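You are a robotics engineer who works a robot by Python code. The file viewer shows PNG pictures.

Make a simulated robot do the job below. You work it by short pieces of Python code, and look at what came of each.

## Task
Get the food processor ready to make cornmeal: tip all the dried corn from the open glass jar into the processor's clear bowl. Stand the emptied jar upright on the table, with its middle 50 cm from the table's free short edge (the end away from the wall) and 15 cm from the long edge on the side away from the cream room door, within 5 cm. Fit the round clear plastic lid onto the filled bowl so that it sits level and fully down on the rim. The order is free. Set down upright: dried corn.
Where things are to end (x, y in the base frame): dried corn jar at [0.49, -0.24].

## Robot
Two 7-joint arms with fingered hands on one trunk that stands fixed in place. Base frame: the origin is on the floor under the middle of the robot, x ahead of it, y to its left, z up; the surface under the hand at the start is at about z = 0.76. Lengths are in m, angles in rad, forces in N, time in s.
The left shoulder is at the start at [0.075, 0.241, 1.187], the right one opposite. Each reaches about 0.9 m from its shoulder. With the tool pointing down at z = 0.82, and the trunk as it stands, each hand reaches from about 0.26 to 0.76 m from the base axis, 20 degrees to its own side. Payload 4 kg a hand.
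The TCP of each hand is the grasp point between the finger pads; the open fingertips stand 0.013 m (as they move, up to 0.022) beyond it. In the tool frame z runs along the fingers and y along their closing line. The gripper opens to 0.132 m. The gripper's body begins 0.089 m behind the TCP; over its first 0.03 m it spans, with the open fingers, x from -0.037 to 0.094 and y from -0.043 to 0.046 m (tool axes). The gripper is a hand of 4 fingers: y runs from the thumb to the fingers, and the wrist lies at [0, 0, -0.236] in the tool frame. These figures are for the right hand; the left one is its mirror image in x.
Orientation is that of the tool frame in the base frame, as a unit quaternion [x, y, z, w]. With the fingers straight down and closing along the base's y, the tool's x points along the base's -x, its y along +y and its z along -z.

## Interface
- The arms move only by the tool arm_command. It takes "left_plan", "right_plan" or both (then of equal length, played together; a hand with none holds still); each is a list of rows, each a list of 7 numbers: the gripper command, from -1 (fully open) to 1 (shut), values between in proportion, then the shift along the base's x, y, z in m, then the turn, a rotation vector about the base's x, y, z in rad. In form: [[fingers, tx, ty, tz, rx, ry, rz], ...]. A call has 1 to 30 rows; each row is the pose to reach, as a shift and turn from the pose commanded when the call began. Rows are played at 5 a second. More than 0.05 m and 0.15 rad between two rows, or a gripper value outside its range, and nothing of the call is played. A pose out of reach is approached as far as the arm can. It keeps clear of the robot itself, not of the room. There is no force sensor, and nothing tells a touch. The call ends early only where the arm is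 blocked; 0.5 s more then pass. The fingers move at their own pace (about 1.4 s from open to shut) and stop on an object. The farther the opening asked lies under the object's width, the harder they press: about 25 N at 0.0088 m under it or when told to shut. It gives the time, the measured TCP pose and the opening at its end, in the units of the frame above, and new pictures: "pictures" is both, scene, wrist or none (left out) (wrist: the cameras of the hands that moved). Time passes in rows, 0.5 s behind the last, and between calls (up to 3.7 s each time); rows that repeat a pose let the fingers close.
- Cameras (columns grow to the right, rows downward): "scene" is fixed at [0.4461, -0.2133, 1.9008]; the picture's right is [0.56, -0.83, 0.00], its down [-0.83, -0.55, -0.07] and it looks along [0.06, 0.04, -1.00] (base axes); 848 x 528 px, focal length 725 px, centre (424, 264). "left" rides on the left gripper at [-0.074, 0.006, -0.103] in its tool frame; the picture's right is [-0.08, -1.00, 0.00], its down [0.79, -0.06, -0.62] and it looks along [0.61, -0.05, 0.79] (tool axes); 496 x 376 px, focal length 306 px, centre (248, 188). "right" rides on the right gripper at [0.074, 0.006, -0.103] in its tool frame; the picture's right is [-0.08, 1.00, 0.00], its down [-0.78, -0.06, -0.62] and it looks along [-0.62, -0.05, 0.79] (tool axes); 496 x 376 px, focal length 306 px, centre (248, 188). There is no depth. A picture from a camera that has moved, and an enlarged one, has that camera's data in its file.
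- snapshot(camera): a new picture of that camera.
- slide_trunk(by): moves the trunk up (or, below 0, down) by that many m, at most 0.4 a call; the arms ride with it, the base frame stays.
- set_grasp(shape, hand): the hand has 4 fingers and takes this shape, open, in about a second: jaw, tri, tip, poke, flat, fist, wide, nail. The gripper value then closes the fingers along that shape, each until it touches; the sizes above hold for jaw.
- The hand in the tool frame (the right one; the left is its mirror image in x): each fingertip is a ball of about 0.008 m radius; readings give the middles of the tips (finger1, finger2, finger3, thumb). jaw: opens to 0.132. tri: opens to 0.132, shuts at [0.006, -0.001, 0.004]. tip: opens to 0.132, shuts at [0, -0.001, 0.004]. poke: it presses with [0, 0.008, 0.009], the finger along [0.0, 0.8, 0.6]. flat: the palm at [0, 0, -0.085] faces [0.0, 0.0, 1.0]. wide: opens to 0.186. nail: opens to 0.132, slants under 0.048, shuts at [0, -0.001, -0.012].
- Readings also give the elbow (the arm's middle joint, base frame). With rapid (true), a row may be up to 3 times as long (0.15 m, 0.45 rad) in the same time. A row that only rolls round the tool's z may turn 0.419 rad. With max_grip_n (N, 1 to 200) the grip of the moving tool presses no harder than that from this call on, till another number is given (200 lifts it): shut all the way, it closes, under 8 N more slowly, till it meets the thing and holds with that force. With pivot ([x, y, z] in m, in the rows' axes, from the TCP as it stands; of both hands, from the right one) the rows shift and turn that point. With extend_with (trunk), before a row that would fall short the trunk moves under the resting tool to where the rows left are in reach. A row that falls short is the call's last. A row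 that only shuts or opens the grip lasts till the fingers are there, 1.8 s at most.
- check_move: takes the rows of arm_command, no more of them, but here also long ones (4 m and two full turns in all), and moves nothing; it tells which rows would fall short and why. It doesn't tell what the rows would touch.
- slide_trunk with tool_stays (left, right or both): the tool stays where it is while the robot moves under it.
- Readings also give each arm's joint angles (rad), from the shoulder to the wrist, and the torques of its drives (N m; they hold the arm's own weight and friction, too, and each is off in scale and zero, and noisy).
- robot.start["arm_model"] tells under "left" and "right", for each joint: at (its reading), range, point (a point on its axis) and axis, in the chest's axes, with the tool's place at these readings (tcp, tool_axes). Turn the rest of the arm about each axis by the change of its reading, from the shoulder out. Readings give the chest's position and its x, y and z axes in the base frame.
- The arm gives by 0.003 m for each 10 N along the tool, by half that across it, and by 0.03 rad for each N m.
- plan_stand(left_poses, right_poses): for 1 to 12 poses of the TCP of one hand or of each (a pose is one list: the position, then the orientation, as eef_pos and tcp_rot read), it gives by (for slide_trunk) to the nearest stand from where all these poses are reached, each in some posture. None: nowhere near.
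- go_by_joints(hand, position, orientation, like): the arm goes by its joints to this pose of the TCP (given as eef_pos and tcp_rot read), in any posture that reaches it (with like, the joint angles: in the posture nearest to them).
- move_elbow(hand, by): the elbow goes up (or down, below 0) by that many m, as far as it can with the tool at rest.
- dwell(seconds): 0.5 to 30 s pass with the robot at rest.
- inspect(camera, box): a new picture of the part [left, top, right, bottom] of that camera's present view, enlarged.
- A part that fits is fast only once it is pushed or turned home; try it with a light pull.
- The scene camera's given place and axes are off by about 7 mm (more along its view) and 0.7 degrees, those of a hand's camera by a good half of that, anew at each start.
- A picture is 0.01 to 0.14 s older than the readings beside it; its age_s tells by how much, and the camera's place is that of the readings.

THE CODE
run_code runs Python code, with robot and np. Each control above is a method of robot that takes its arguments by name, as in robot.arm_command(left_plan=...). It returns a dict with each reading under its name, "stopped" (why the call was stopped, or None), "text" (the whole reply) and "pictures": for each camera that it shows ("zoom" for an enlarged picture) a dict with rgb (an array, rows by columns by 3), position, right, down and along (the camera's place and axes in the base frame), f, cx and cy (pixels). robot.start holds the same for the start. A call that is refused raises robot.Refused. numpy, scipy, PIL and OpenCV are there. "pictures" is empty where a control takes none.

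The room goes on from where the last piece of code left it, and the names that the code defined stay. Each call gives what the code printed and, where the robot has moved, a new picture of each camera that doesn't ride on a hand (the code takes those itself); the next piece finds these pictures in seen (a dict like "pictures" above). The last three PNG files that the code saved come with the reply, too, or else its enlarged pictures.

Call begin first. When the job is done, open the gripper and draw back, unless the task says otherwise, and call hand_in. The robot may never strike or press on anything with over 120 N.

Request:
begin()

```text
The code runs in /workdir/runs/start0.
clock: 0.0
left_eef_pos: [0.541, 0.0739, 1.198]
left_tcp_rot: [0.0, 1.0, -0.001, 0.0]
left_gripper_width: 0.1319
left_shape: jaw
left_fingertips: [[-0.0224, 0.0733, 0.0053], [-0.0005, 0.074, 0.0053], [0.0229, 0.0737, 0.006], [0.0004, -0.0756, 0.0035]]
left_joint angles: [2.815, -0.188, 0.262, 1.353, 0.059, -1.33, 1.873]
left_joint torques: [13.98, 5.11, -1.68, -7.29, -0.07, -0.09, 0.05]
left_elbow: [0.2401, 0.1683, 1.4811]
right_eef_pos: [0.46, -0.4036, 1.1855]
right_tcp_rot: [0.0, 1.0, 0.0, 0.0]
right_gripper_width: 0.1317
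right_shape: jaw
right_fingertips: [[0.0237, 0.0732, 0.0044], [-0.0001, 0.0733, 0.0046], [-0.0235, 0.0744, 0.0057], [-0.0004, -0.0754, 0.0044]]
right_joint angles: [2.957, -0.03, -0.511, 1.709, 0.173, -1.203, -2.121]
right_joint torques: [11.1, -2.89, -2.4, -6.35, 0.16, -0.17, -0.15]
right_elbow: [0.1955, -0.2449, 1.5089]
trunk travel left (down, up): [-0.2, 0.151]
chest position: [0.0547, 0.0003, 1.188]
chest axes: [[0.9952, -0.0002, -0.0977], [0.0002, 1.0, 0.0], [0.0977, 0.0, 0.9952]]
at 0 s; pictures: scene
```

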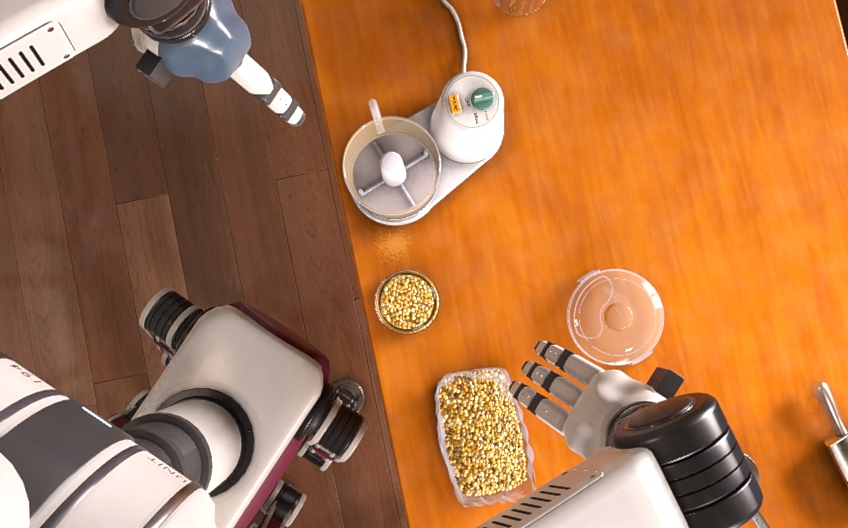

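```python
import numpy as np, json
from PIL import Image
print(robot.start.keys())
print(robot.start['text'])
print(robot.start['arm_model'])
p=robot.start['pictures']['scene']
print({k:v for k,v in p.items() if k!='rgb'})
def save(pic,name):
    Image.fromarray(pic['rgb']).save(name)
L=robot.snapshot(camera='left'); R=robot.snapshot(camera='right')
print(L['text'])
save(L['pictures']['left'],'l.png'); save(R['pictures']['right'],'r.png')
z=robot.inspect(camera='scene',box=[320,50,540,250]); save(z['pictures']['zoom'],'z.png')
print({k:v for k,v in z['pictures']['zoom'].items() if k!='rgb'})
```

```text
dict_keys(['stopped', 'text', 'clock', 'left_eef_pos', 'left_tcp_rot', 'left_gripper_width', 'left_shape', 'left_fingertips', 'left_joint angles', 'left_joint torques', 'left_elbow', 'right_eef_pos', 'right_tcp_rot', 'right_gripper_width', 'right_shape', 'right_fingertips', 'right_joint angles', 'right_joint torques', 'right_elbow', 'trunk travel left (down, up)', 'chest position', 'chest axes', 'pictures', 'arm_model'])
clock: 0.0
left_eef_pos: [0.541, 0.0739, 1.198]
left_tcp_rot: [0.0, 1.0, -0.001, 0.0]
left_gripper_width: 0.1319
left_shape: jaw
left_fingertips: [[-0.0224, 0.0733, 0.0053], [-0.0005, 0.074, 0.0053], [0.0229, 0.0737, 0.006], [0.0004, -0.0756, 0.0035]]
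left_joint angles: [2.815, -0.188, 0.262, 1.353, 0.059, -1.33, 1.873]
left_joint torques: [13.98, 5.11, -1.68, -7.29, -0.07, -0.09, 0.05]
left_elbow: [0.2401, 0.1683, 1.4811]
right_eef_pos: [0.46, -0.4036, 1.1855]
right_tcp_rot: [0.0, 1.0, 0.0, 0.0]
right_gripper_width: 0.1317
right_shape: jaw
right_fingertips: [[0.0237, 0.0732, 0.0044], [-0.0001, 0.0733, 0.0046], [-0.0235, 0.0744, 0.0057], [-0.0004, -0.0754, 0.0044]]
right_joint angles: [2.957, -0.03, -0.511, 1.709, 0.173, -1.203, -2.121]
right_joint torques: [11.1, -2.89, -2.4, -6.35, 0.16, -0.17, -0.15]
right_elbow: [0.1955, -0.2449, 1.5089]
trunk travel left (down, up): [-0.2, 0.151]
chest position: [0.0547, 0.0003, 1.188]
chest axes: [[0.9952, -0.0002, -0.0977], [0.0002, 1.0, 0.0], [0.0977, 0.0, 0.9952]]
{'left': {'at': [2.81469, -0.18867, 0.26197, 1.35228, 0.06004, -1.33064, 1.87256], 'range': [[-1.15192, 2.96706], [-0.40143, 2.56563], [-2.56563, 2.56563], [0.03491, 2.51327], [-2.86234, 2.86234], [-2.00713, 2.00713], [-3.00197, 3.00197]], 'point': [[0.02, 0.1702, 0.0], [0.02, 0.2412, 0.0], [0.0525, 0.2219, 0.0958], [0.1556, 0.1691, 0.3084], [0.255, 0.1359, 0.3236], [0.4588, 0.0737, 0.2921], [0.4642, 0.0737, 0.2374]], 'axis': [[0.0, -1.0, 0.0], [-0.947, 0.0, 0.3211], [-0.3154, 0.1875, -0.9303], [0.3034, 0.9488, 0.0884], [-0.9461, 0.2889, 0.146], [-0.296, -0.9547, -0.0291], [-0.0977, 0.0, 0.9952]], 'slides': [False, False, False, False, False, False, False], 'tcp': [0.4819, 0.0737, 0.0569], 'tool_axes': [[-0.9952, 0.0002, -0.0977], [0.0002, 1.0, 0.0], [0.0977, 0.0, -0.9952]]}, 'right': {'at': [2.95729, -0.02932, -0.51103, 1.70903, 0.17279, -1.20288, -2.12092], 'range': [[-1.15192, 2.96706], [-0.40143, 2.56563], [-2.56563, 2.56563], [0.03491, 2.51327], [-2.86234, 2.86234], [-2.00713, 2.00713], [-3.00197, 3.00197]], 'point':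 [[0.02, -0.1702, 0.0], [0.02, -0.2412, 0.0], [0.0389, -0.2382, 0.1012], [0.1091, -0.246, 0.3328], [0.202, -0.2967, 0.3334], [0.3801, -0.4019, 0.2732], [0.3855, -0.4019, 0.2184]], 'axis': [[0.0, -1.0, 0.0], [0.9831, 0.0, -0.1833], [0.1832, 0.0292, 0.9826], [0.4761, 0.8719, -0.1147], [0.8266, -0.4882, -0.2798], [-0.5206, -0.8523, -0.0508], [0.098, -0.0005, -0.9952]], 'slides': [False, False, False, False, False, False, False], 'tcp': [0.4032, -0.402, 0.038], 'tool_axes': [[-0.9952, 0.0003, -0.098], [0.0004, 1.0, -0.0005], [0.098, -0.0005, -0.9952]]}}
{'position': array([ 0.4461, -0.2133,  1.9008]), 'right': array([ 0.5555, -0.8315,  0.    ]), 'down': array([-0.8294, -0.5541, -0.0707]), 'along': array([ 0.0588,  0.0393, -0.9975]), 'f': 725.3, 'cx': 424.0, 'cy': 264.0, 'age_s': 0.039}
taken
{'position': array([ 0.4461, -0.2133,  1.9008]), 'right': array([ 0.5555, -0.8315,  0.    ]), 'down': array([-0.8294, -0.5541, -0.0707]), 'along': array([ 0.0588,  0.0393, -0.9975]), 'f': 1914.9, 'cx': 408.2, 'cy': 565.0, 'age_s': 0.039}
at 0 s; pictures: l.png, r.png, z.png
```

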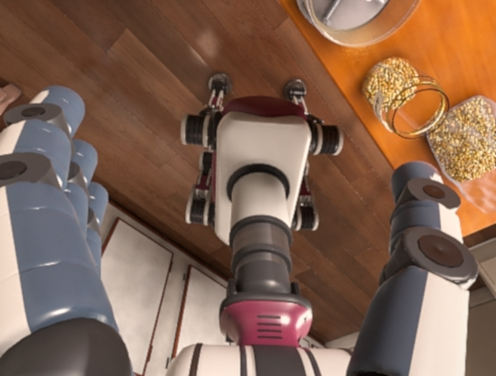

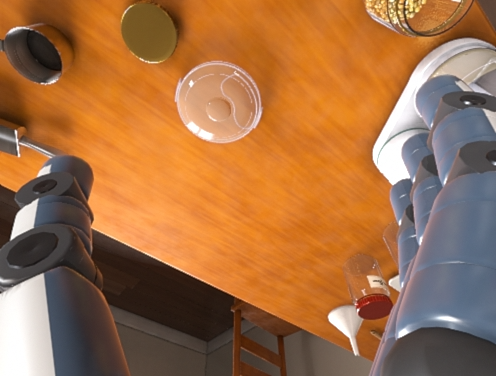

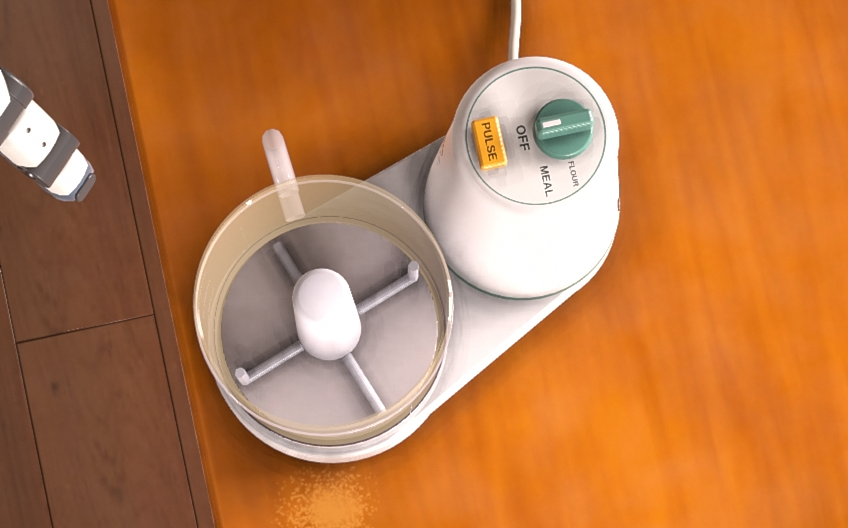

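```python
Z={}
for n,b in dict(jar=[350,230,480,350],lid=[550,255,680,375],bowl=[330,90,460,235]).items():
    z=robot.inspect(camera='scene',box=b)['pictures']['zoom']; Z[n]=z; save(z,f'z_{n}.png'); print(n,z['rgb'].shape,z['f'],z['cx'],z['cy'])
for k,v in [('left',L),('right',R)]:
    print({a:b for a,b in v['pictures'][k].items() if a!='rgb'})
```

```text
jar (528, 848, 3) 3191.5 463.6 149.6
lid (528, 848, 3) 3191.5 -416.4 39.6
bowl (528, 848, 3) 2641.2 529.6 633.6
{'position': array([0.6153, 0.0788, 1.3016]), 'right': array([ 0.0772, -0.997 , -0.    ]), 'down': array([-0.7845, -0.0607,  0.6172]), 'along': array([-0.6153, -0.0477, -0.7868]), 'f': 306.5, 'cx': 248.0, 'cy': 188.0, 'age_s': 0.047}
{'position': array([ 0.3854, -0.3956,  1.2894]), 'right': array([ 0.0784,  0.997 , -0.0016]), 'down': array([ 0.7842, -0.0606,  0.6175]), 'along': array([ 0.6155, -0.0497, -0.7866]), 'f': 306.5, 'cx': 248.0, 'cy': 188.0, 'age_s': 0.055}
at 0 s; pictures: z_jar.png, z_lid.png, z_bowl.png
```

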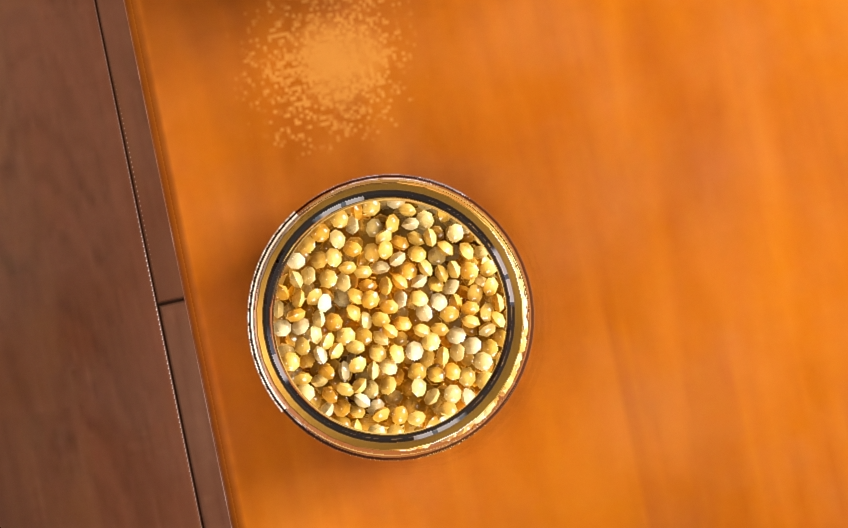

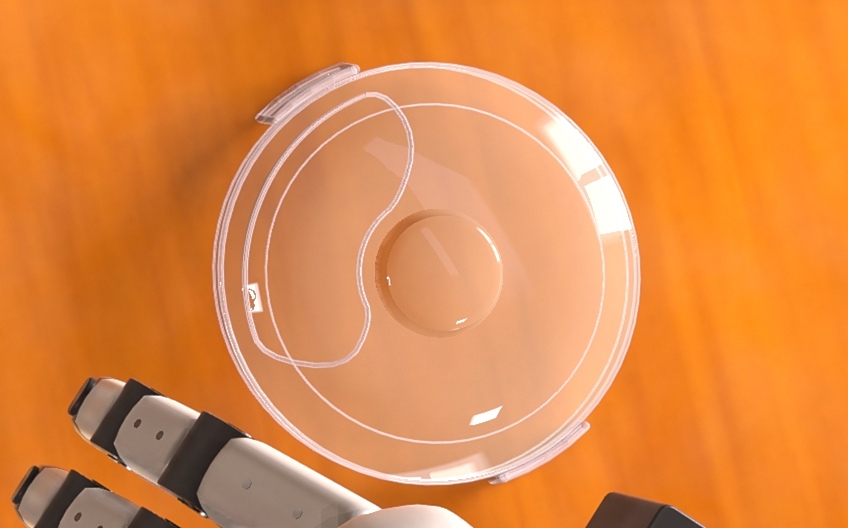

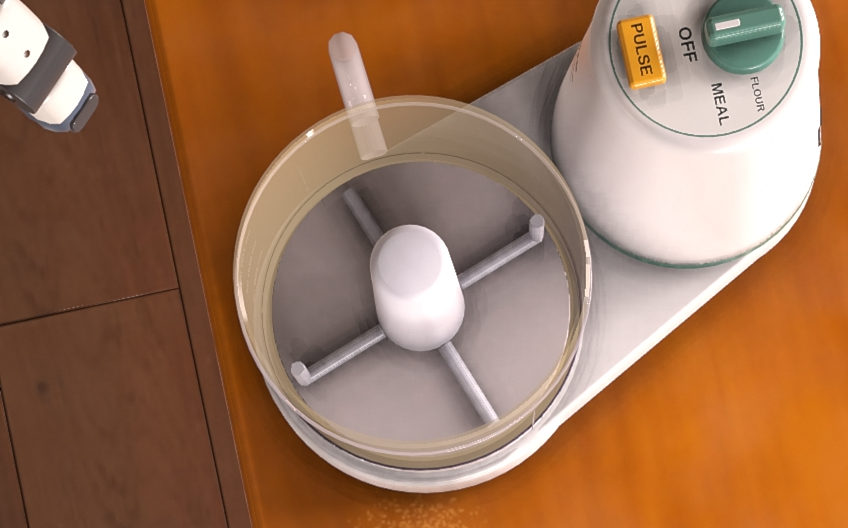

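```python
from scipy.spatial.transform import Rotation as Rot
def ray(p,u,v):
    d=p['along']+p['right']*(u-p['cx'])/p['f']+p['down']*(v-p['cy'])/p['f']
    return np.array(p['position']),d/np.linalg.norm(d)
def onz(p,u,v,z):
    o,d=ray(p,u,v); return o+d*(z-o[2])/d[2]
def proj(p,X):
    X=np.asarray(X,float)-p['position']; zz=X@p['along']
    return np.stack([p['cx']+p['f']*(X@p['right'])/zz,p['cy']+p['f']*(X@p['down'])/zz],-1)
def tri(obs):
    A=np.zeros((3,3));b=np.zeros(3)
    for p,u,v in obs:
        o,d=ray(p,u,v);M=np.eye(3)-np.outer(d,d);A+=M;b+=M@o
    X=np.linalg.solve(A,b)
    return X,[np.round(np.linalg.norm(np.cross(X-ray(*o)[0],ray(*o)[1])),4) for o in obs]
np.set_printoptions(precision=4,suppress=True,linewidth=160)
S0=robot.start['pictures']['scene'];L0=L['pictures']['left'];R0=R['pictures']['right']
print('lid',tri([(Z['lid'],427,273),(R0,219,102)]))
print('lid knob',tri([(Z['lid'],443,273),(R0,218,110)]))
print('jar top',tri([(Z['jar'],390,316),(L0,419,111)]))
for z in (0.76,0.8,0.85,0.9,0.95):
    print(z,'jar',onz(Z['jar'],391,316,z),np.linalg.norm(onz(Z['jar'],248,316,z)-onz(Z['jar'],534,316,z)),'bowl',onz(Z['bowl'],413,275,z),np.linalg.norm(onz(Z['bowl'],234,275,z)-onz(Z['bowl'],592,275,z)),'lid',onz(Z['lid'],427,273,z),np.linalg.norm(onz(Z['lid'],213,275,z)-onz(Z['lid'],640,275,z)))
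print('edge',onz(S0,302,0,.76),onz(S0,409,527,.76),onz(S0,835,0,.76),onz(S0,848,50,.76))
print('tub',[onz(S0,*a,.8) for a in [(437,375),(505,368),(535,495),(462,507)]])
print('motor',onz(S0,472,100,.98),onz(S0,468,130,.78))
print('target px',proj(S0,[.49,-.24,.76]))
print('gold lid',onz(R0,149,32,.77),'cup',onz(R0,38,53,.8))
```

```text
lid (array([ 0.6164, -0.4723,  0.7195]), [np.float64(0.0013), np.float64(0.0013)])
lid knob (array([ 0.6141, -0.4694,  0.7607]), [np.float64(0.0001), np.float64(0.0001)])
jar top (array([ 0.4487, -0.1831,  0.8828]), [np.float64(0.0002), np.float64(0.0002)])
0.76 jar [ 0.4494 -0.1799  0.76  ] 0.10210802455314595 bowl [ 0.6157 -0.0387  0.76  ] 0.15652073455138996 lid [ 0.611  -0.4647  0.76  ] 0.15221560440823756
0.8 jar [ 0.4493 -0.1811  0.8   ] 0.09852779928830915 bowl [ 0.6098 -0.0448  0.8   ] 0.15103263025435668 lid [ 0.6052 -0.4559  0.8   ] 0.1468784513784958
0.85 jar [ 0.4492 -0.1825  0.85  ] 0.0940525177072632 bowl [ 0.6023 -0.0524  0.85  ] 0.14417249988306505 lid [ 0.598  -0.4449  0.85  ] 0.1402070100913185
0.9 jar [ 0.449 -0.184  0.9  ] 0.08957723612621712 bowl [ 0.5949 -0.0601  0.9   ] 0.13731236951177345 lid [ 0.5908 -0.4338  0.9   ] 0.1335355688041411
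0.95 jar [ 0.4489 -0.1855  0.95  ] 0.08510195454517111 bowl [ 0.5875 -0.0677  0.95  ] 0.13045223914048182 lid [ 0.5835 -0.4228  0.95  ] 0.1268641275169638
edge [0.7598 0.2338 0.76  ] [ 0.1635 -0.3743  0.76  ] [ 1.2391 -0.4835  0.76  ] [ 1.18   -0.5442  0.76  ]
tub [array([ 0.3826, -0.2792,  0.8   ]), array([ 0.4482, -0.3586,  0.8   ]), array([ 0.3162, -0.4987,  0.8   ]), array([ 0.2413, -0.418 ,  0.8   ])]
motor [ 0.7117 -0.1105  0.98  ] [ 0.7259 -0.1094  0.78  ]
target px [453.6538 301.579 ]
gold lid [ 0.4756 -0.5565  0.77  ] cup [ 0.4855 -0.7224  0.8   ]
at 0 s; pictures: none, as the robot has not moved
```

```python
st={'last':robot.start}
cmd={h:[np.array(robot.start[h+'_eef_pos'],float),Rot.from_quat(robot.start[h+'_tcp_rot'])] for h in('left','right')}
grip={'left':-1.,'right':-1.}
def upd(r,sync=()):
    st['last']=r
    for h in sync:
        cmd[h]=[np.array(r[h+'_eef_pos'],float),Rot.from_quat(r[h+'_tcp_rot'])]
def meas(h,r=None):
    r=r or st['last']; return np.array(r[h+'_eef_pos'],float),Rot.from_quat(r[h+'_tcp_rot'])
def show(h,r=None):
    r=r or st['last']; P,Rm=meas(h,r)
    print(h,'t',r['clock'],'pos',P,'err',P-cmd[h][0],'roterr',(Rm*cmd[h][1].inv()).as_rotvec(),'w',r[h+'_gripper_width'],'stopped',r['stopped'])
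    print('   q',r[h+'_joint angles'],'tau',r[h+'_joint torques'],'elbow',r[h+'_elbow'])
def interp(P0,R0_,P1,R1,ds=0.04,da=0.12):
    rv=(R1*R0_.inv()).as_rotvec()
    n=int(max(1,np.ceil(np.linalg.norm(P1-P0)/ds-1e-6),np.ceil(np.linalg.norm(rv)/da-1e-6)))
    return [(P0+(P1-P0)*i/n,Rot.from_rotvec(rv*i/n)*R0_) for i in range(1,n+1)]
def rows_of(h,poses,g):
    P0,R0_=cmd[h]
    return [[float(g)]+[float(x) for x in (P-P0)]+[float(x) for x in (Rm*R0_.inv()).as_rotvec()] for P,Rm in poses]
def play(h,poses,g=None,pictures='none',chunk=20,**kw):
    if g is not None: grip[h]=g
    r=None
    for i in range(0,len(poses),chunk):
        ps=poses[i:i+chunk]
        r=robot.arm_command(**{h+'_plan':rows_of(h,ps,grip[h])},pictures=pictures,**kw)
        upd(r); cmd[h]=[ps[-1][0].copy(),ps[-1][1]]
        P,Rm=meas(h)
        if r['stopped'] or np.linalg.norm(P-cmd[h][0])>0.012 or (Rm*cmd[h][1].inv()).magnitude()>0.08:
            print('!! off',r['text']); show(h); upd(r,[h]); st['fail']=True; return r
    st['fail']=False
    return r
def move(h,P=None,Rm=None,g=None,ds=0.04,da=0.12,hold=0,**kw):
    P=cmd[h][0] if P is None else np.array(P,float); Rm=cmd[h][1] if Rm is None else Rm
    ps=interp(cmd[h][0],cmd[h][1],P,Rm,ds,da); ps+= [ps[-1]]*hold
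    r=play(h,ps,g,**kw); show(h); return r
def check(h,poses):
    r=robot.check_move(**{h+'_plan':rows_of(h,poses,grip[h])}); print(r['text']); return r
def frame(z,x):
    z=np.array(z,float);z/=np.linalg.norm(z);x=np.array(x,float);x=x-z*(x@z);x/=np.linalg.norm(x)
    return Rot.from_matrix(np.stack([x,np.cross(z,x),z],1))
PICS={}
def snap(cam,name):
    p=robot.snapshot(camera=cam)['pictures'][cam]; PICS[name]=p; 
    Image.fromarray(p['rgb']).resize((p['rgb'].shape[1]*2,p['rgb'].shape[0]*2),Image.LANCZOS).save(name+'.png') if cam!='scene' else save(p,name+'.png')
    return p
def zoom(cam,box,name):
    p=robot.inspect(camera=cam,box=[int(b) for b in box])['pictures']['zoom']; PICS[name]=p; save(p,name+'.png'); return p
def zoomat(cam,X,half,name,asp=1.32):
    p=robot.snapshot(camera=cam)['pictures'][cam]; u,v=proj(p,X); H,W=p['rgb'].shape[:2]
    return zoom(cam,[max(0,u-half*asp),max(0,v-half),min(W,u+half*asp),min(H,v+half)],name)
DOWN=Rot.from_quat([0,1,0,0])
move('right',[0.52,-0.46,0.96],DOWN)
snap('right','r1'); zoomat('right',[0.61,-0.465,0.78],80,'r1z')
```

```text
right t 1.9 pos [ 0.5205 -0.4592  0.9616] err [0.0005 0.0008 0.0016] roterr [0.    0.002 0.   ] w 0.1317 stopped None
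   q [2.485, 0.225, -0.424, 1.635, 0.195, -0.747, -2.175] tau [15.96, -4.71, -2.3, -4.76, 0.2, -0.11, -0.17] elbow [0.3249, -0.3302, 1.4088]
at 2 s; pictures: scene, r1.png, r1z.png
```

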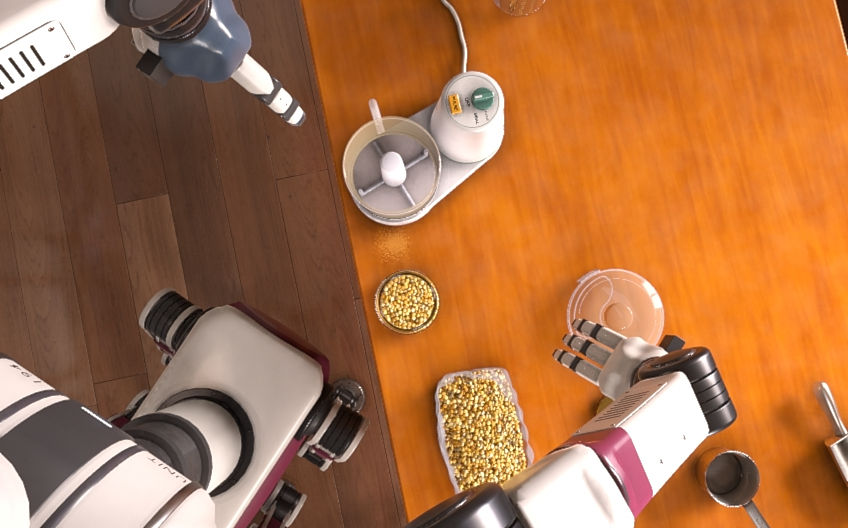

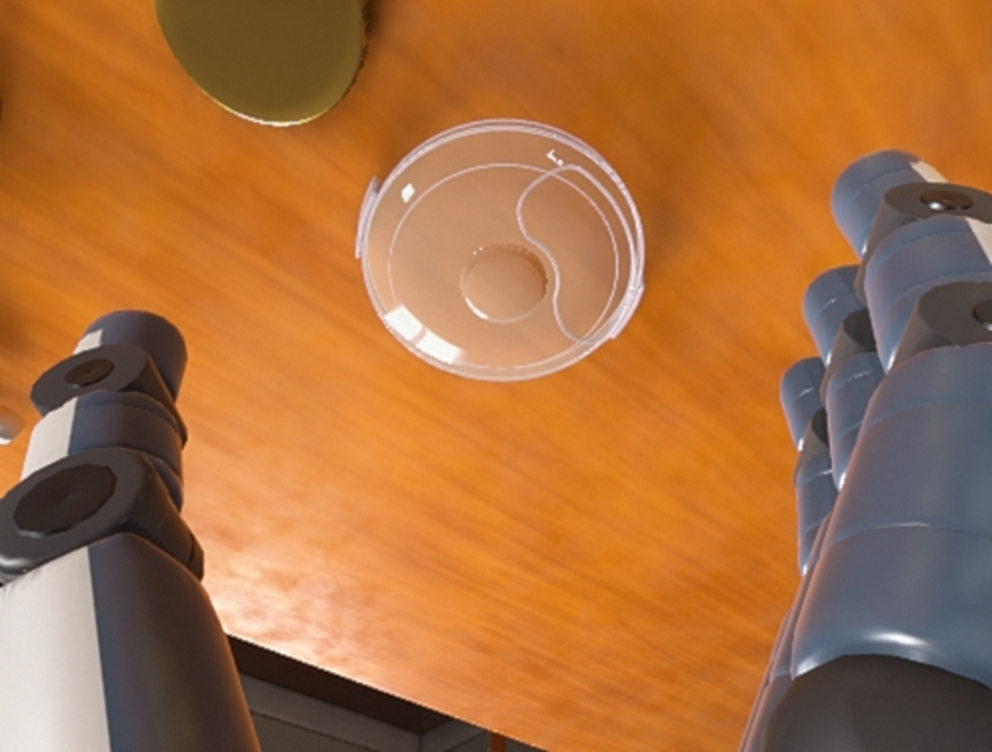

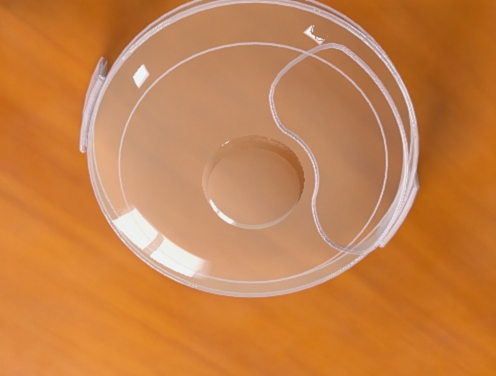

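```python
a=np.radians(35)
Rt=frame([np.sin(a),0,-np.cos(a)],[-1,0,0])
move('right',[0.53,-0.46,0.86],Rt)
snap('right','r2'); zoomat('right',[0.61,-0.465,0.78],95,'r2z')
```

```text
right t 3.6 pos [ 0.5303 -0.4588  0.8616] err [0.0003 0.0012 0.0016] roterr [ 0.0006  0.0015 -0.0019] w 0.1317 stopped None
   q [2.51, 0.864, -0.162, 1.997, 0.059, 0.276, -2.499] tau [12.1, -8.32, 2.56, -2.13, -0.04, 0.09, -0.13] elbow [0.2456, -0.5055, 1.3325]
at 4 s; pictures: scene, r2.png, r2z.png
```

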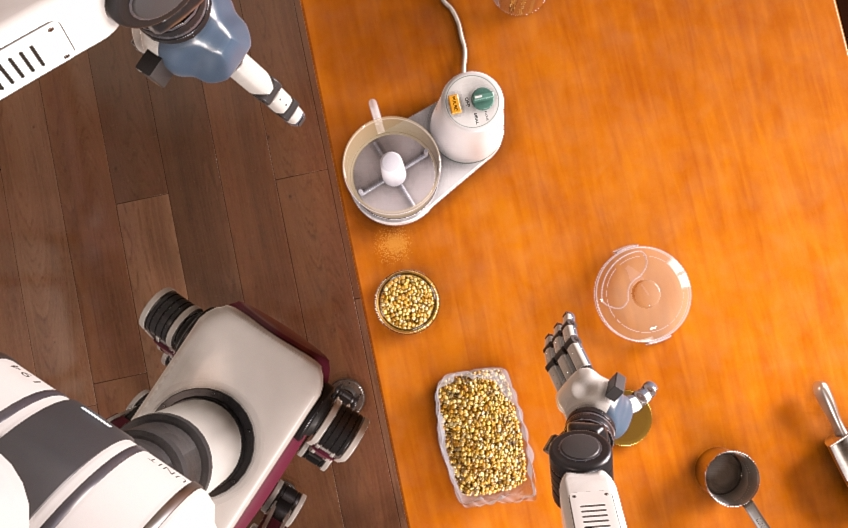

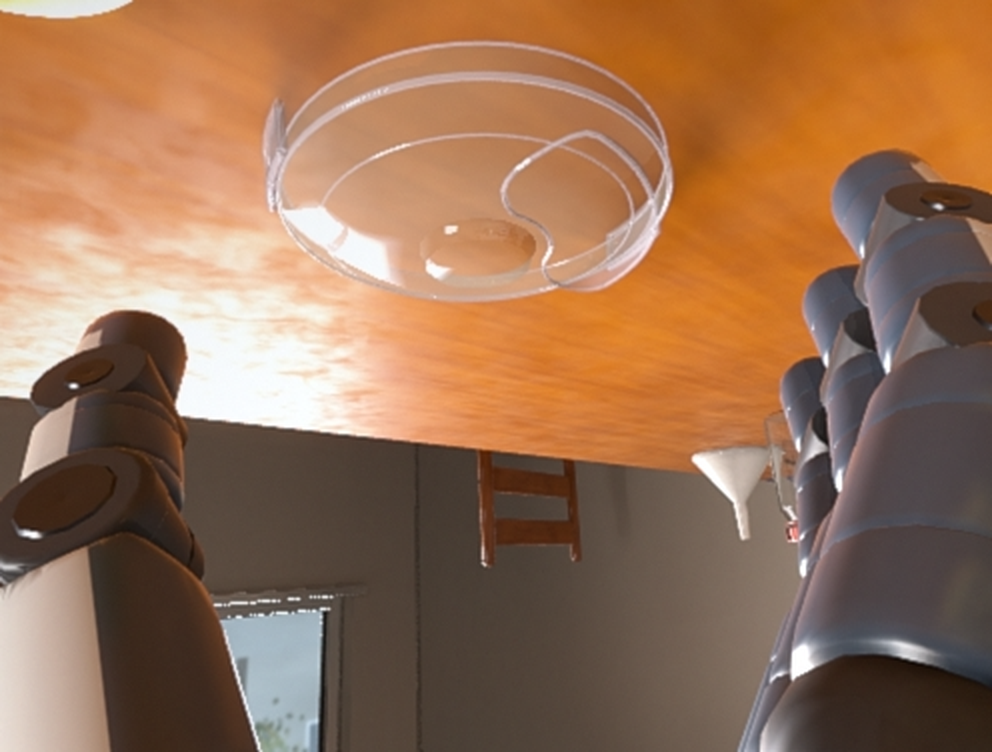

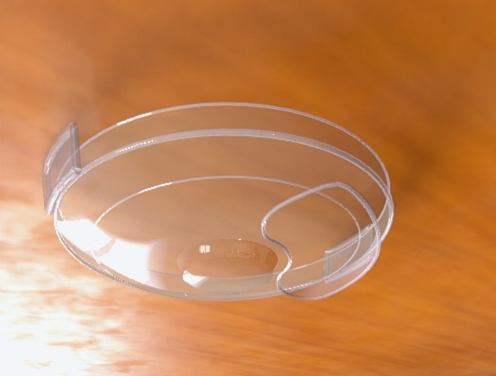

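```python
S1=seen['scene']
print('knob before',tri([(Z['lid'],440,273),(PICS['r1'],252,141),(R0,218,110)]))
print('knob now',tri([(S1,647,293),(PICS['r2'],239.5,126)]))
print(PICS['r2']['position'],PICS['r2']['along'],PICS['r1']['position'])
print(st['last']['text'])
zoom('scene',[530,230,730,450],'s2z')
im=Image.fromarray(PICS['r2z']['rgb']).rotate(180).resize((992,752),Image.LANCZOS); im.save('a.png')
```

```text
knob before (array([ 0.6107, -0.4656,  0.7712]), [np.float64(0.0013), np.float64(0.0029), np.float64(0.0027)])
knob now (array([ 0.6685, -0.4772,  0.7641]), [np.float64(0.007), np.float64(0.007)])
[ 0.411  -0.4524  0.9027] [ 0.9547 -0.048  -0.2936] [ 0.4463 -0.4547  1.0639]
clock: 3.6
left_eef_pos: [0.541, 0.074, 1.1982]
left_tcp_rot: [0.0, 1.0, -0.001, 0.0]
left_gripper_width: 0.1319
left_shape: jaw
left_fingertips: [[-0.0224, 0.0733, 0.0053], [-0.0005, 0.074, 0.0053], [0.0229, 0.0737, 0.006], [0.0004, -0.0756, 0.0035]]
left_joint angles: [2.813, -0.188, 0.262, 1.353, 0.061, -1.33, 1.873]
left_joint torques: [13.3, 4.74, -1.2, -7.5, -0.13, -0.08, 0.06]
left_elbow: [0.2415, 0.1702, 1.4832]
right_eef_pos: [0.5303, -0.4588, 0.8616]
right_tcp_rot: [0.001, 0.954, 0.0, 0.3]
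right_gripper_width: 0.1317
right_shape: jaw
right_fingertips: [[0.0237, 0.0732, 0.0044], [-0.0001, 0.0733, 0.0046], [-0.0235, 0.0744, 0.0057], [-0.0004, -0.0754, 0.0044]]
right_joint angles: [2.51, 0.864, -0.162, 1.997, 0.059, 0.276, -2.499]
right_joint torques: [12.1, -8.32, 2.56, -2.13, -0.04, 0.09, -0.13]
right_elbow: [0.2456, -0.5055, 1.3325]
right joints allow a turn about the tool's z of: [6.283, -2.618]
trunk travel left (down, up): [-0.2, 0.151]
chest position: [0.055, 0.0006, 1.1895]
chest axes: [[0.9953, 0.0, -0.0971], [0.0, 1.0, -0.0002], [0.0971, 0.0002, 0.9953]]
at 4 s; pictures: s2z.png, a.png
```

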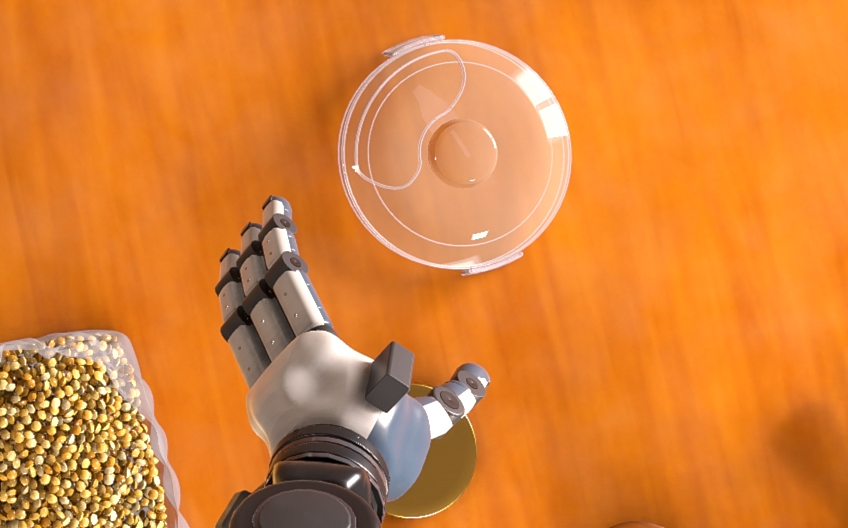

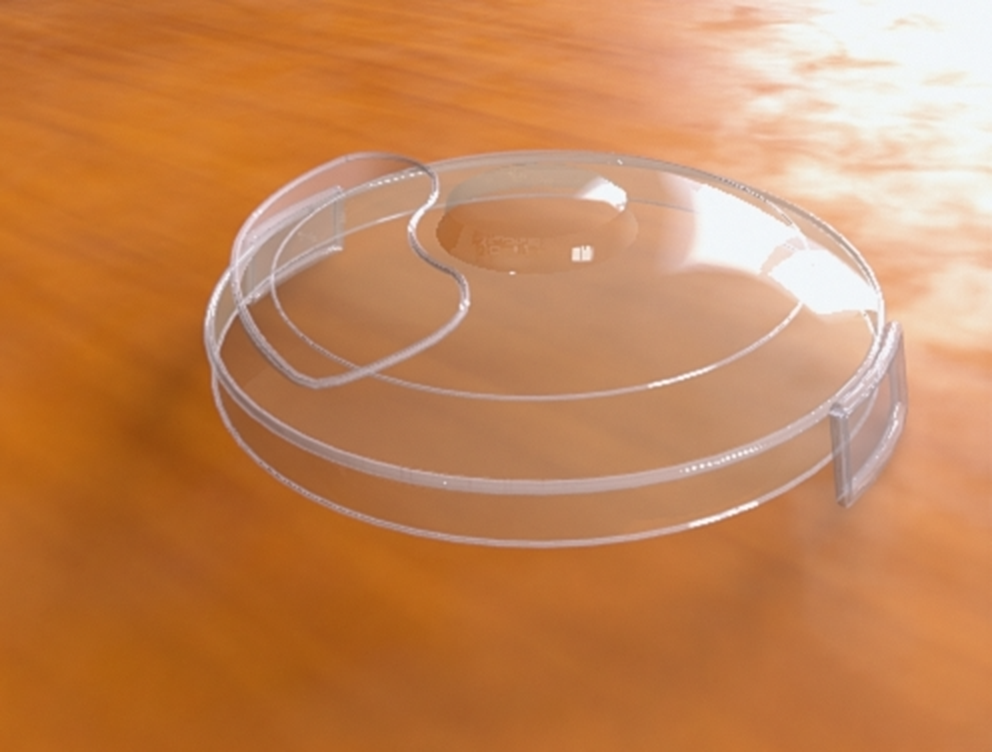

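```python
upd(robot.dwell(seconds=2))
zoom('scene',[580,230,710,355],'s3z'); snap('right','r3')
print(np.abs(PICS['r3']['rgb'].astype(int)-PICS['r2']['rgb']).mean())
show('right')
```

```text
6.747991020361473
right t 6.2 pos [ 0.53   -0.4592  0.8614] err [0.     0.0008 0.0014] roterr [ 0.0044  0.0015 -0.0007] w 0.1317 stopped None
   q [2.512, 0.866, -0.162, 1.997, 0.059, 0.274, -2.499] tau [11.65, -8.53, 2.46, -2.23, 0.07, 0.19, -0.11] elbow [0.2422, -0.5057, 1.3316]
at 6 s; pictures: scene, s3z.png, r3.png
```

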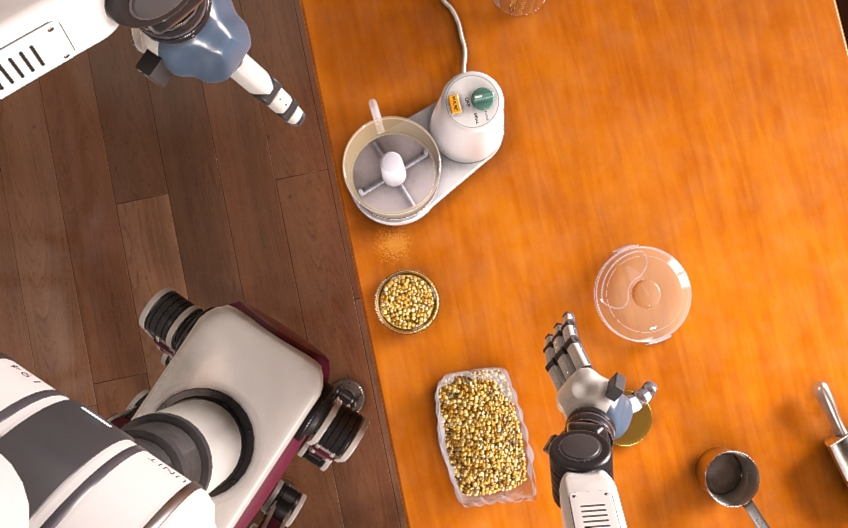

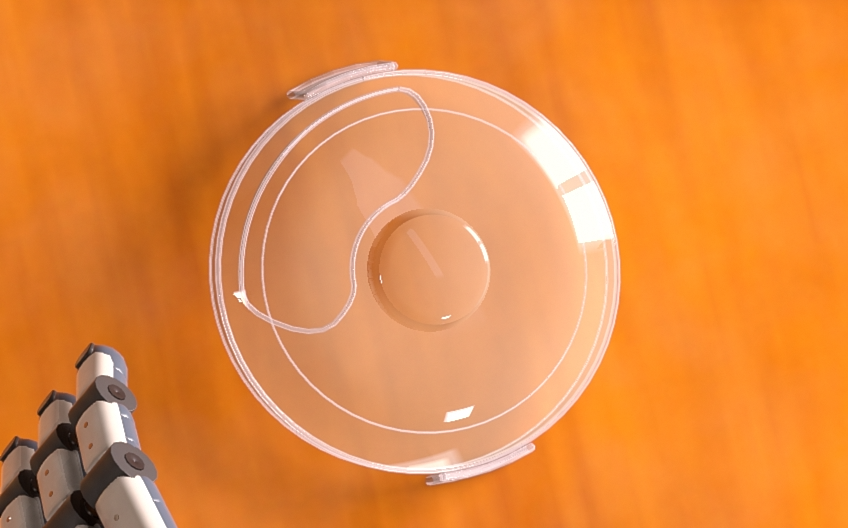

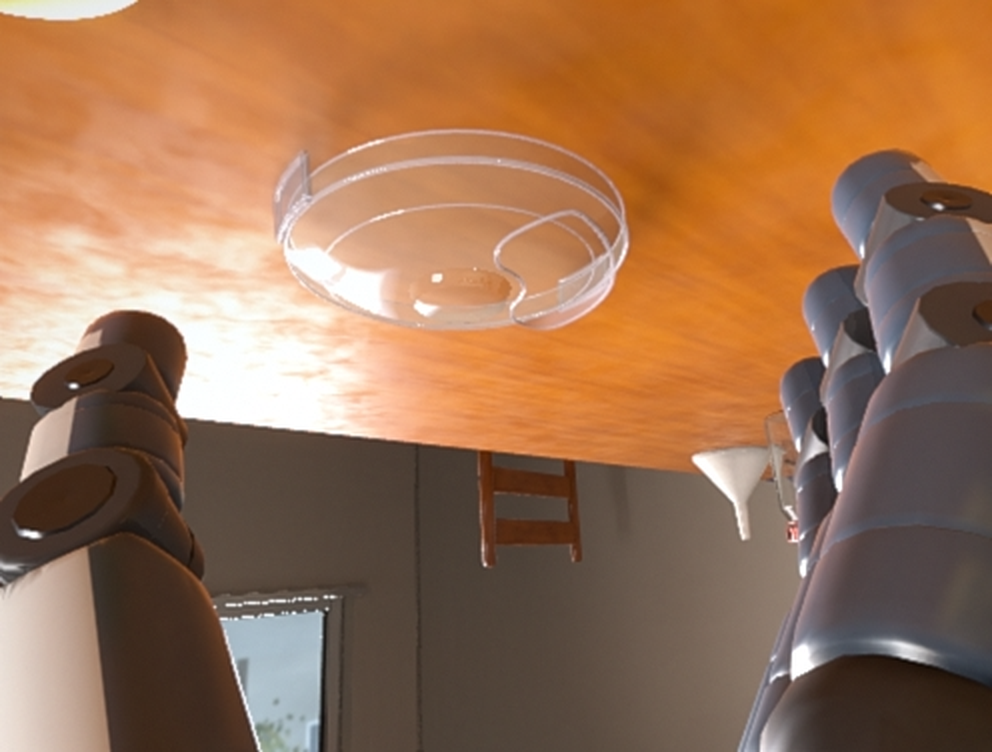

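```python
zoomat('right',[0.665,-0.478,0.775],85,'r3z')
def yawed(deg,tilt=0):
    a=np.radians(tilt)
    return Rot.from_euler('z',deg,degrees=True)*frame([np.sin(a),0,-np.cos(a)],[-1,0,0])
move('right',[0.52,-0.45,1.0],yawed(0,15))
move('right',[0.47,-0.23,1.05],yawed(45,0))
snap('right','r4'); zoomat('right',[0.598,-0.056,0.86],95,'r4z')
```

```text
right t 7.5 pos [ 0.5216 -0.4496  1.0012] err [0.0016 0.0004 0.0012] roterr [ 0.0022 -0.005  -0.0017] w 0.1317 stopped None
   q [2.724, 0.272, -0.421, 1.883, 0.262, -0.459, -2.288] tau [12.79, -6.28, -1.14, -5.23, 0.18, -0.05, -0.11] elbow [0.2621, -0.3449, 1.4557]
right t 9.4 pos [ 0.4719 -0.2273  1.0519] err [0.0019 0.0027 0.0019] roterr [-0.0037 -0.0015 -0.0014] w 0.1317 stopped None
   q [2.869, -0.094, -0.021, 1.998, 0.127, -0.775, -2.431] tau [12.8, 1.64, -2.13, -5.15, 0.2, -0.23, -0.16] elbow [0.2321, -0.2086, 1.4957]
at 9 s; pictures: scene, r3z.png, r4.png, r4z.png
```

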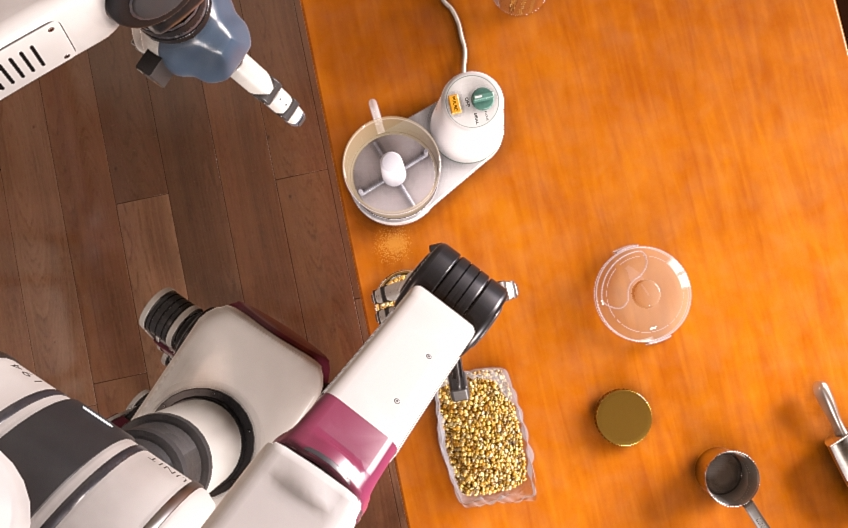

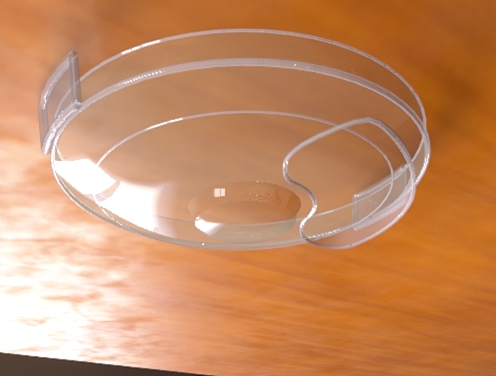

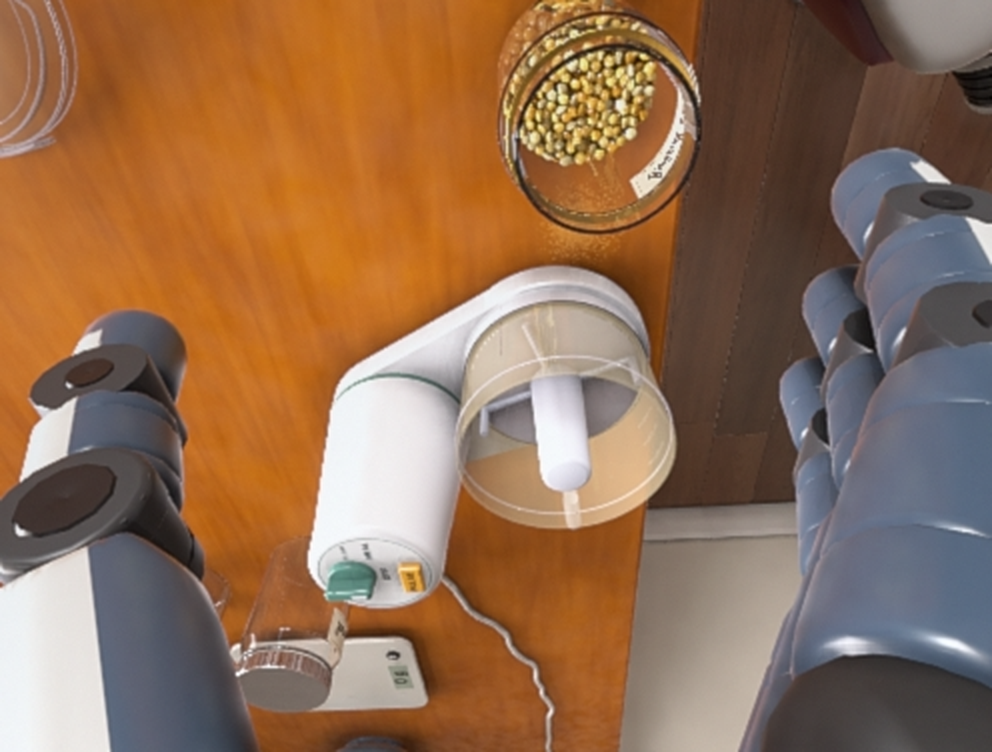

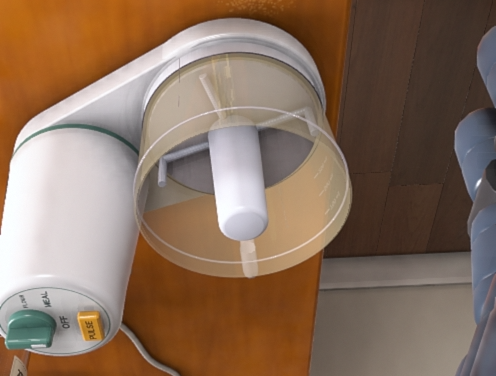

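```python
AM=robot.start['arm_model']
def chest(r=None):
    r=r or st['last']; return np.array(r['chest position'],float),np.array(r['chest axes'],float).T
def fk(h,q,ch=None):
    m=AM[h]; Rm=np.eye(3); t=np.zeros(3); pts=[]
    for i in range(7):
        ax=np.array(m['axis'][i]);ax=ax/np.linalg.norm(ax);p=np.array(m['point'][i])
        pts.append(Rm@p+t)
        Ri=Rot.from_rotvec(ax*(q[i]-m['at'][i])).as_matrix()
        t=t+Rm@(p-Ri@p); Rm=Rm@Ri
    cp,cR=ch or chest()
    T=np.array(m['tool_axes']).T
    return cp+cR@(Rm@np.array(m['tcp'])+t),Rot.from_matrix(cR@Rm@T),np.array([cp+cR@p for p in pts])
P,Rm,pts=fk('right',st['last']['right_joint angles']); print(P,meas('right')[0],(Rm*meas('right')[1].inv()).as_rotvec(),pts[3],st['last']['right_elbow'])
from scipy.optimize import least_squares
def ik(h,P,Rm,q0,ch=None,w=0.01):
    rg=np.array(AM[h]['range']); q0=np.clip(np.array(q0,float),rg[:,0]+1e-3,rg[:,1]-1e-3)
    def f(q):
        p,r,_=fk(h,q,ch); return np.r_[p-P,0.3*(r*Rm.inv()).as_rotvec(),w*0.1*(q-q0)]
    s=least_squares(f,q0,bounds=(rg[:,0],rg[:,1]),max_nfev=60)
    return s.x,np.linalg.norm(s.fun[:6])
zoom('right',[235,0,375,125],'r4jar')
zoom('right',[220,125,350,275],'r4bowl')
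for n in('r4jar','r4bowl'):
    Image.fromarray(PICS[n]['rgb']).resize((992,752),Image.LANCZOS).save(n+'.png')
```

```text
[ 0.472  -0.2259  1.0525] [ 0.4719 -0.2273  1.0519] [-0.0027  0.0002 -0.0001] [ 0.2286 -0.2083  1.4936] [0.2321, -0.2086, 1.4957]
at 9 s; pictures: r4jar.png, r4bowl.png
```

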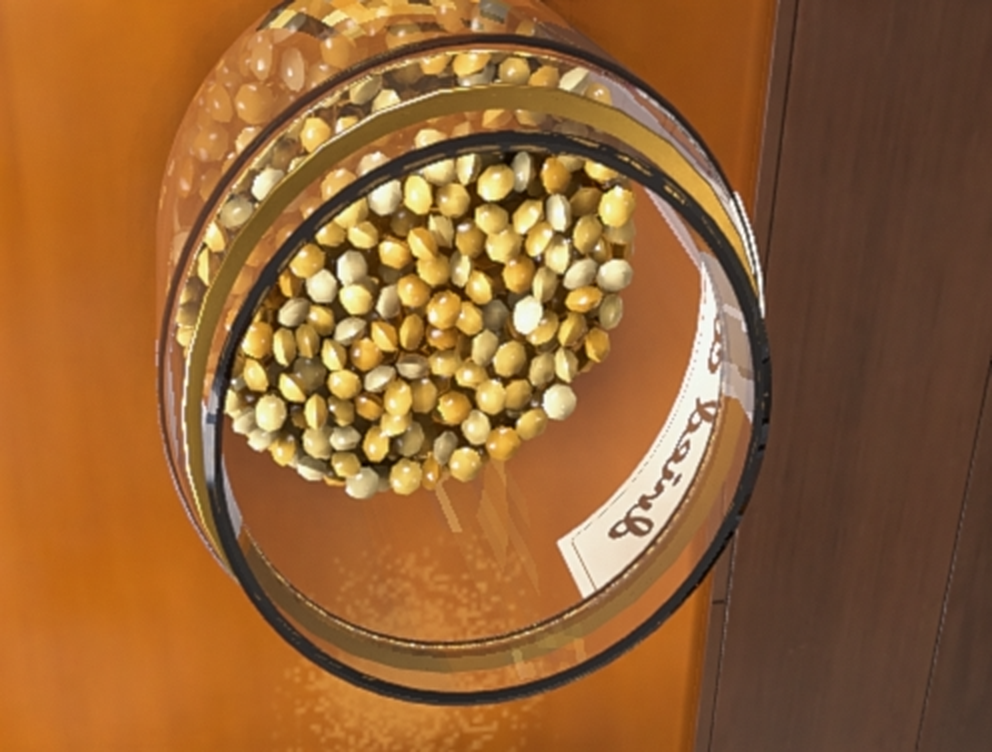

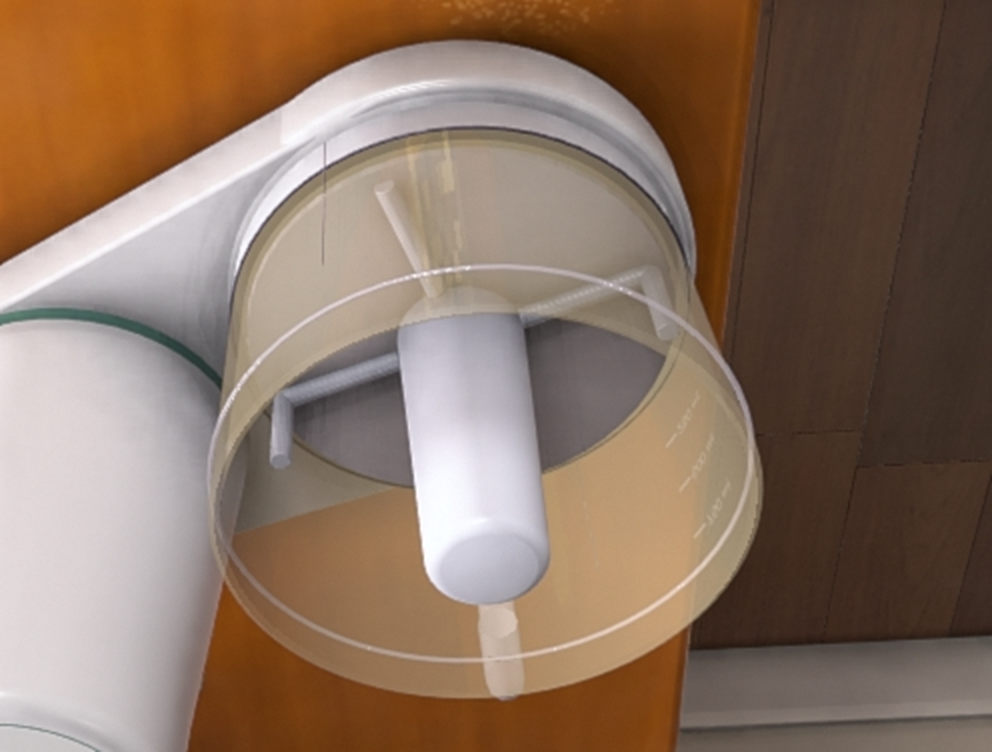

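```python
import cv2
def circ(c,r,n=180,nrm=None):
    a=np.linspace(0,2*np.pi,n,endpoint=False); X=np.stack([r*np.cos(a),r*np.sin(a),0*a],1)
    if nrm is not None:
        nrm=np.array(nrm,float);nrm/=np.linalg.norm(nrm); ax=np.cross([0,0,1],nrm); s=np.linalg.norm(ax)
        if s>1e-9: X=Rot.from_rotvec(ax/s*np.arctan2(s,nrm[2])).apply(X)
    return X+np.array(c)
def cdist(p,C,uv):
    q=proj(p,C); a=q; b=np.roll(q,-1,0); out=[]
    for u in np.array(uv,float):
        d=b-a; t=np.clip(((u-a)*d).sum(1)/(d*d).sum(1),0,1); e=u-(a+t[:,None]*d); i=np.argmin((e*e).sum(1))
        out.append(np.sign(d[i,0]*e[i,1]-d[i,1]*e[i,0])*np.linalg.norm(e[i]))
    dep=(C.mean(0)-p['position'])@p['along']
    return np.array(out)*dep/p['f']
def fitc(obs,x0):
    f=lambda x:np.concatenate([cdist(p,circ(x[:3],x[3]),uv) for p,uv in obs])*1000
    s=least_squares(f,x0,x_scale=0.01,diff_step=1e-4); return s.x,np.sqrt((s.fun**2).mean())
def over(p,curves,name,sc=2,rot=False):
    im=cv2.resize(p['rgb'],None,fx=sc,fy=sc,interpolation=cv2.INTER_CUBIC)
    cols=[(0,255,0),(255,0,255),(0,255,255),(255,0,0),(0,0,255),(255,255,0)]
    for i,C in enumerate(curves):
        for u,v in proj(p,np.atleast_2d(C))*sc:
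            if abs(u)<5000 and abs(v)<5000: cv2.circle(im,(int(round(u)),int(round(v))),1,cols[i%6],-1)
    im=Image.fromarray(im); (im.rotate(180) if rot else im).save(name+'.png')
H=lambda l:np.array(l,float)/2
o_bowl=[(Z['bowl'],[(235,270),(413,97),(591,275),(413,453),(287,149),(540,150),(288,400),(538,401)]),
        (PICS['r4bowl'],H([(490,697),(763,490),(480,312),(300,368),(340,662),(690,620),(660,352),(217,520),(560,320)]))]
print('bowl',fitc(o_bowl,[.598,-.056,.88,.069]))
o_ring=[(Z['bowl'],[(236,280),(415,105),(589,280),(415,456)]),(PICS['r4bowl'],H([(480,267),(752,460),(480,659),(210,470),(300,315),(680,325),(680,592),(290,605)]))]
print('ring',fitc(o_ring,[.598,-.056,.88,.069]))
o_jar=[(Z['jar'],[(263,315),(390,190),(515,315),(390,441)]),(PICS['r4jar'],H([(510,131),(771,400),(480,705),(207,450),(300,225),(690,205),(700,600),(290,635)]))]
print('jar',fitc(o_jar,[.449,-.183,.89,.04]))
print('hub top',tri([(Z['bowl'],409,260),(PICS['r4bowl'],244,283)]))
print('pulse',tri([(Z['bowl'],641,48),(PICS['r4z'],91,328)]))
print('pin1',tri([(Z['bowl'],537,220),(PICS['r4bowl'],140,230)]))
print('pin2',tri([(Z['bowl'],298,369),(PICS['r4bowl'],333,166)]))
print('handle',tri([(Z['bowl'],342,40),(PICS['r4bowl'],252,343)]))
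```

```text
bowl (array([ 0.6006, -0.0576,  0.8778,  0.0693]), np.float64(1.9743350814509295))
ring (array([ 0.6019, -0.0578,  0.8618,  0.0708]), np.float64(2.1856343559812985))
jar (array([ 0.45  , -0.1835,  0.8813,  0.0405]), np.float64(0.8660322981479969))
hub top (array([ 0.6027, -0.0557,  0.8894]), [np.float64(0.0029), np.float64(0.0029)])
pulse (array([ 0.7129, -0.0899,  0.9239]), [np.float64(0.0036), np.float64(0.0036)])
pin1 (array([ 0.6554, -0.081 ,  0.8264]), [np.float64(0.0032), np.float64(0.0032)])
pin2 (array([ 0.5497, -0.0327,  0.8262]), [np.float64(0.0028), np.float64(0.0028)])
handle (array([0.6704, 0.0243, 0.8439]), [np.float64(0.0036), np.float64(0.0036)])
at 9 s; pictures: none, as the robot has not moved
```

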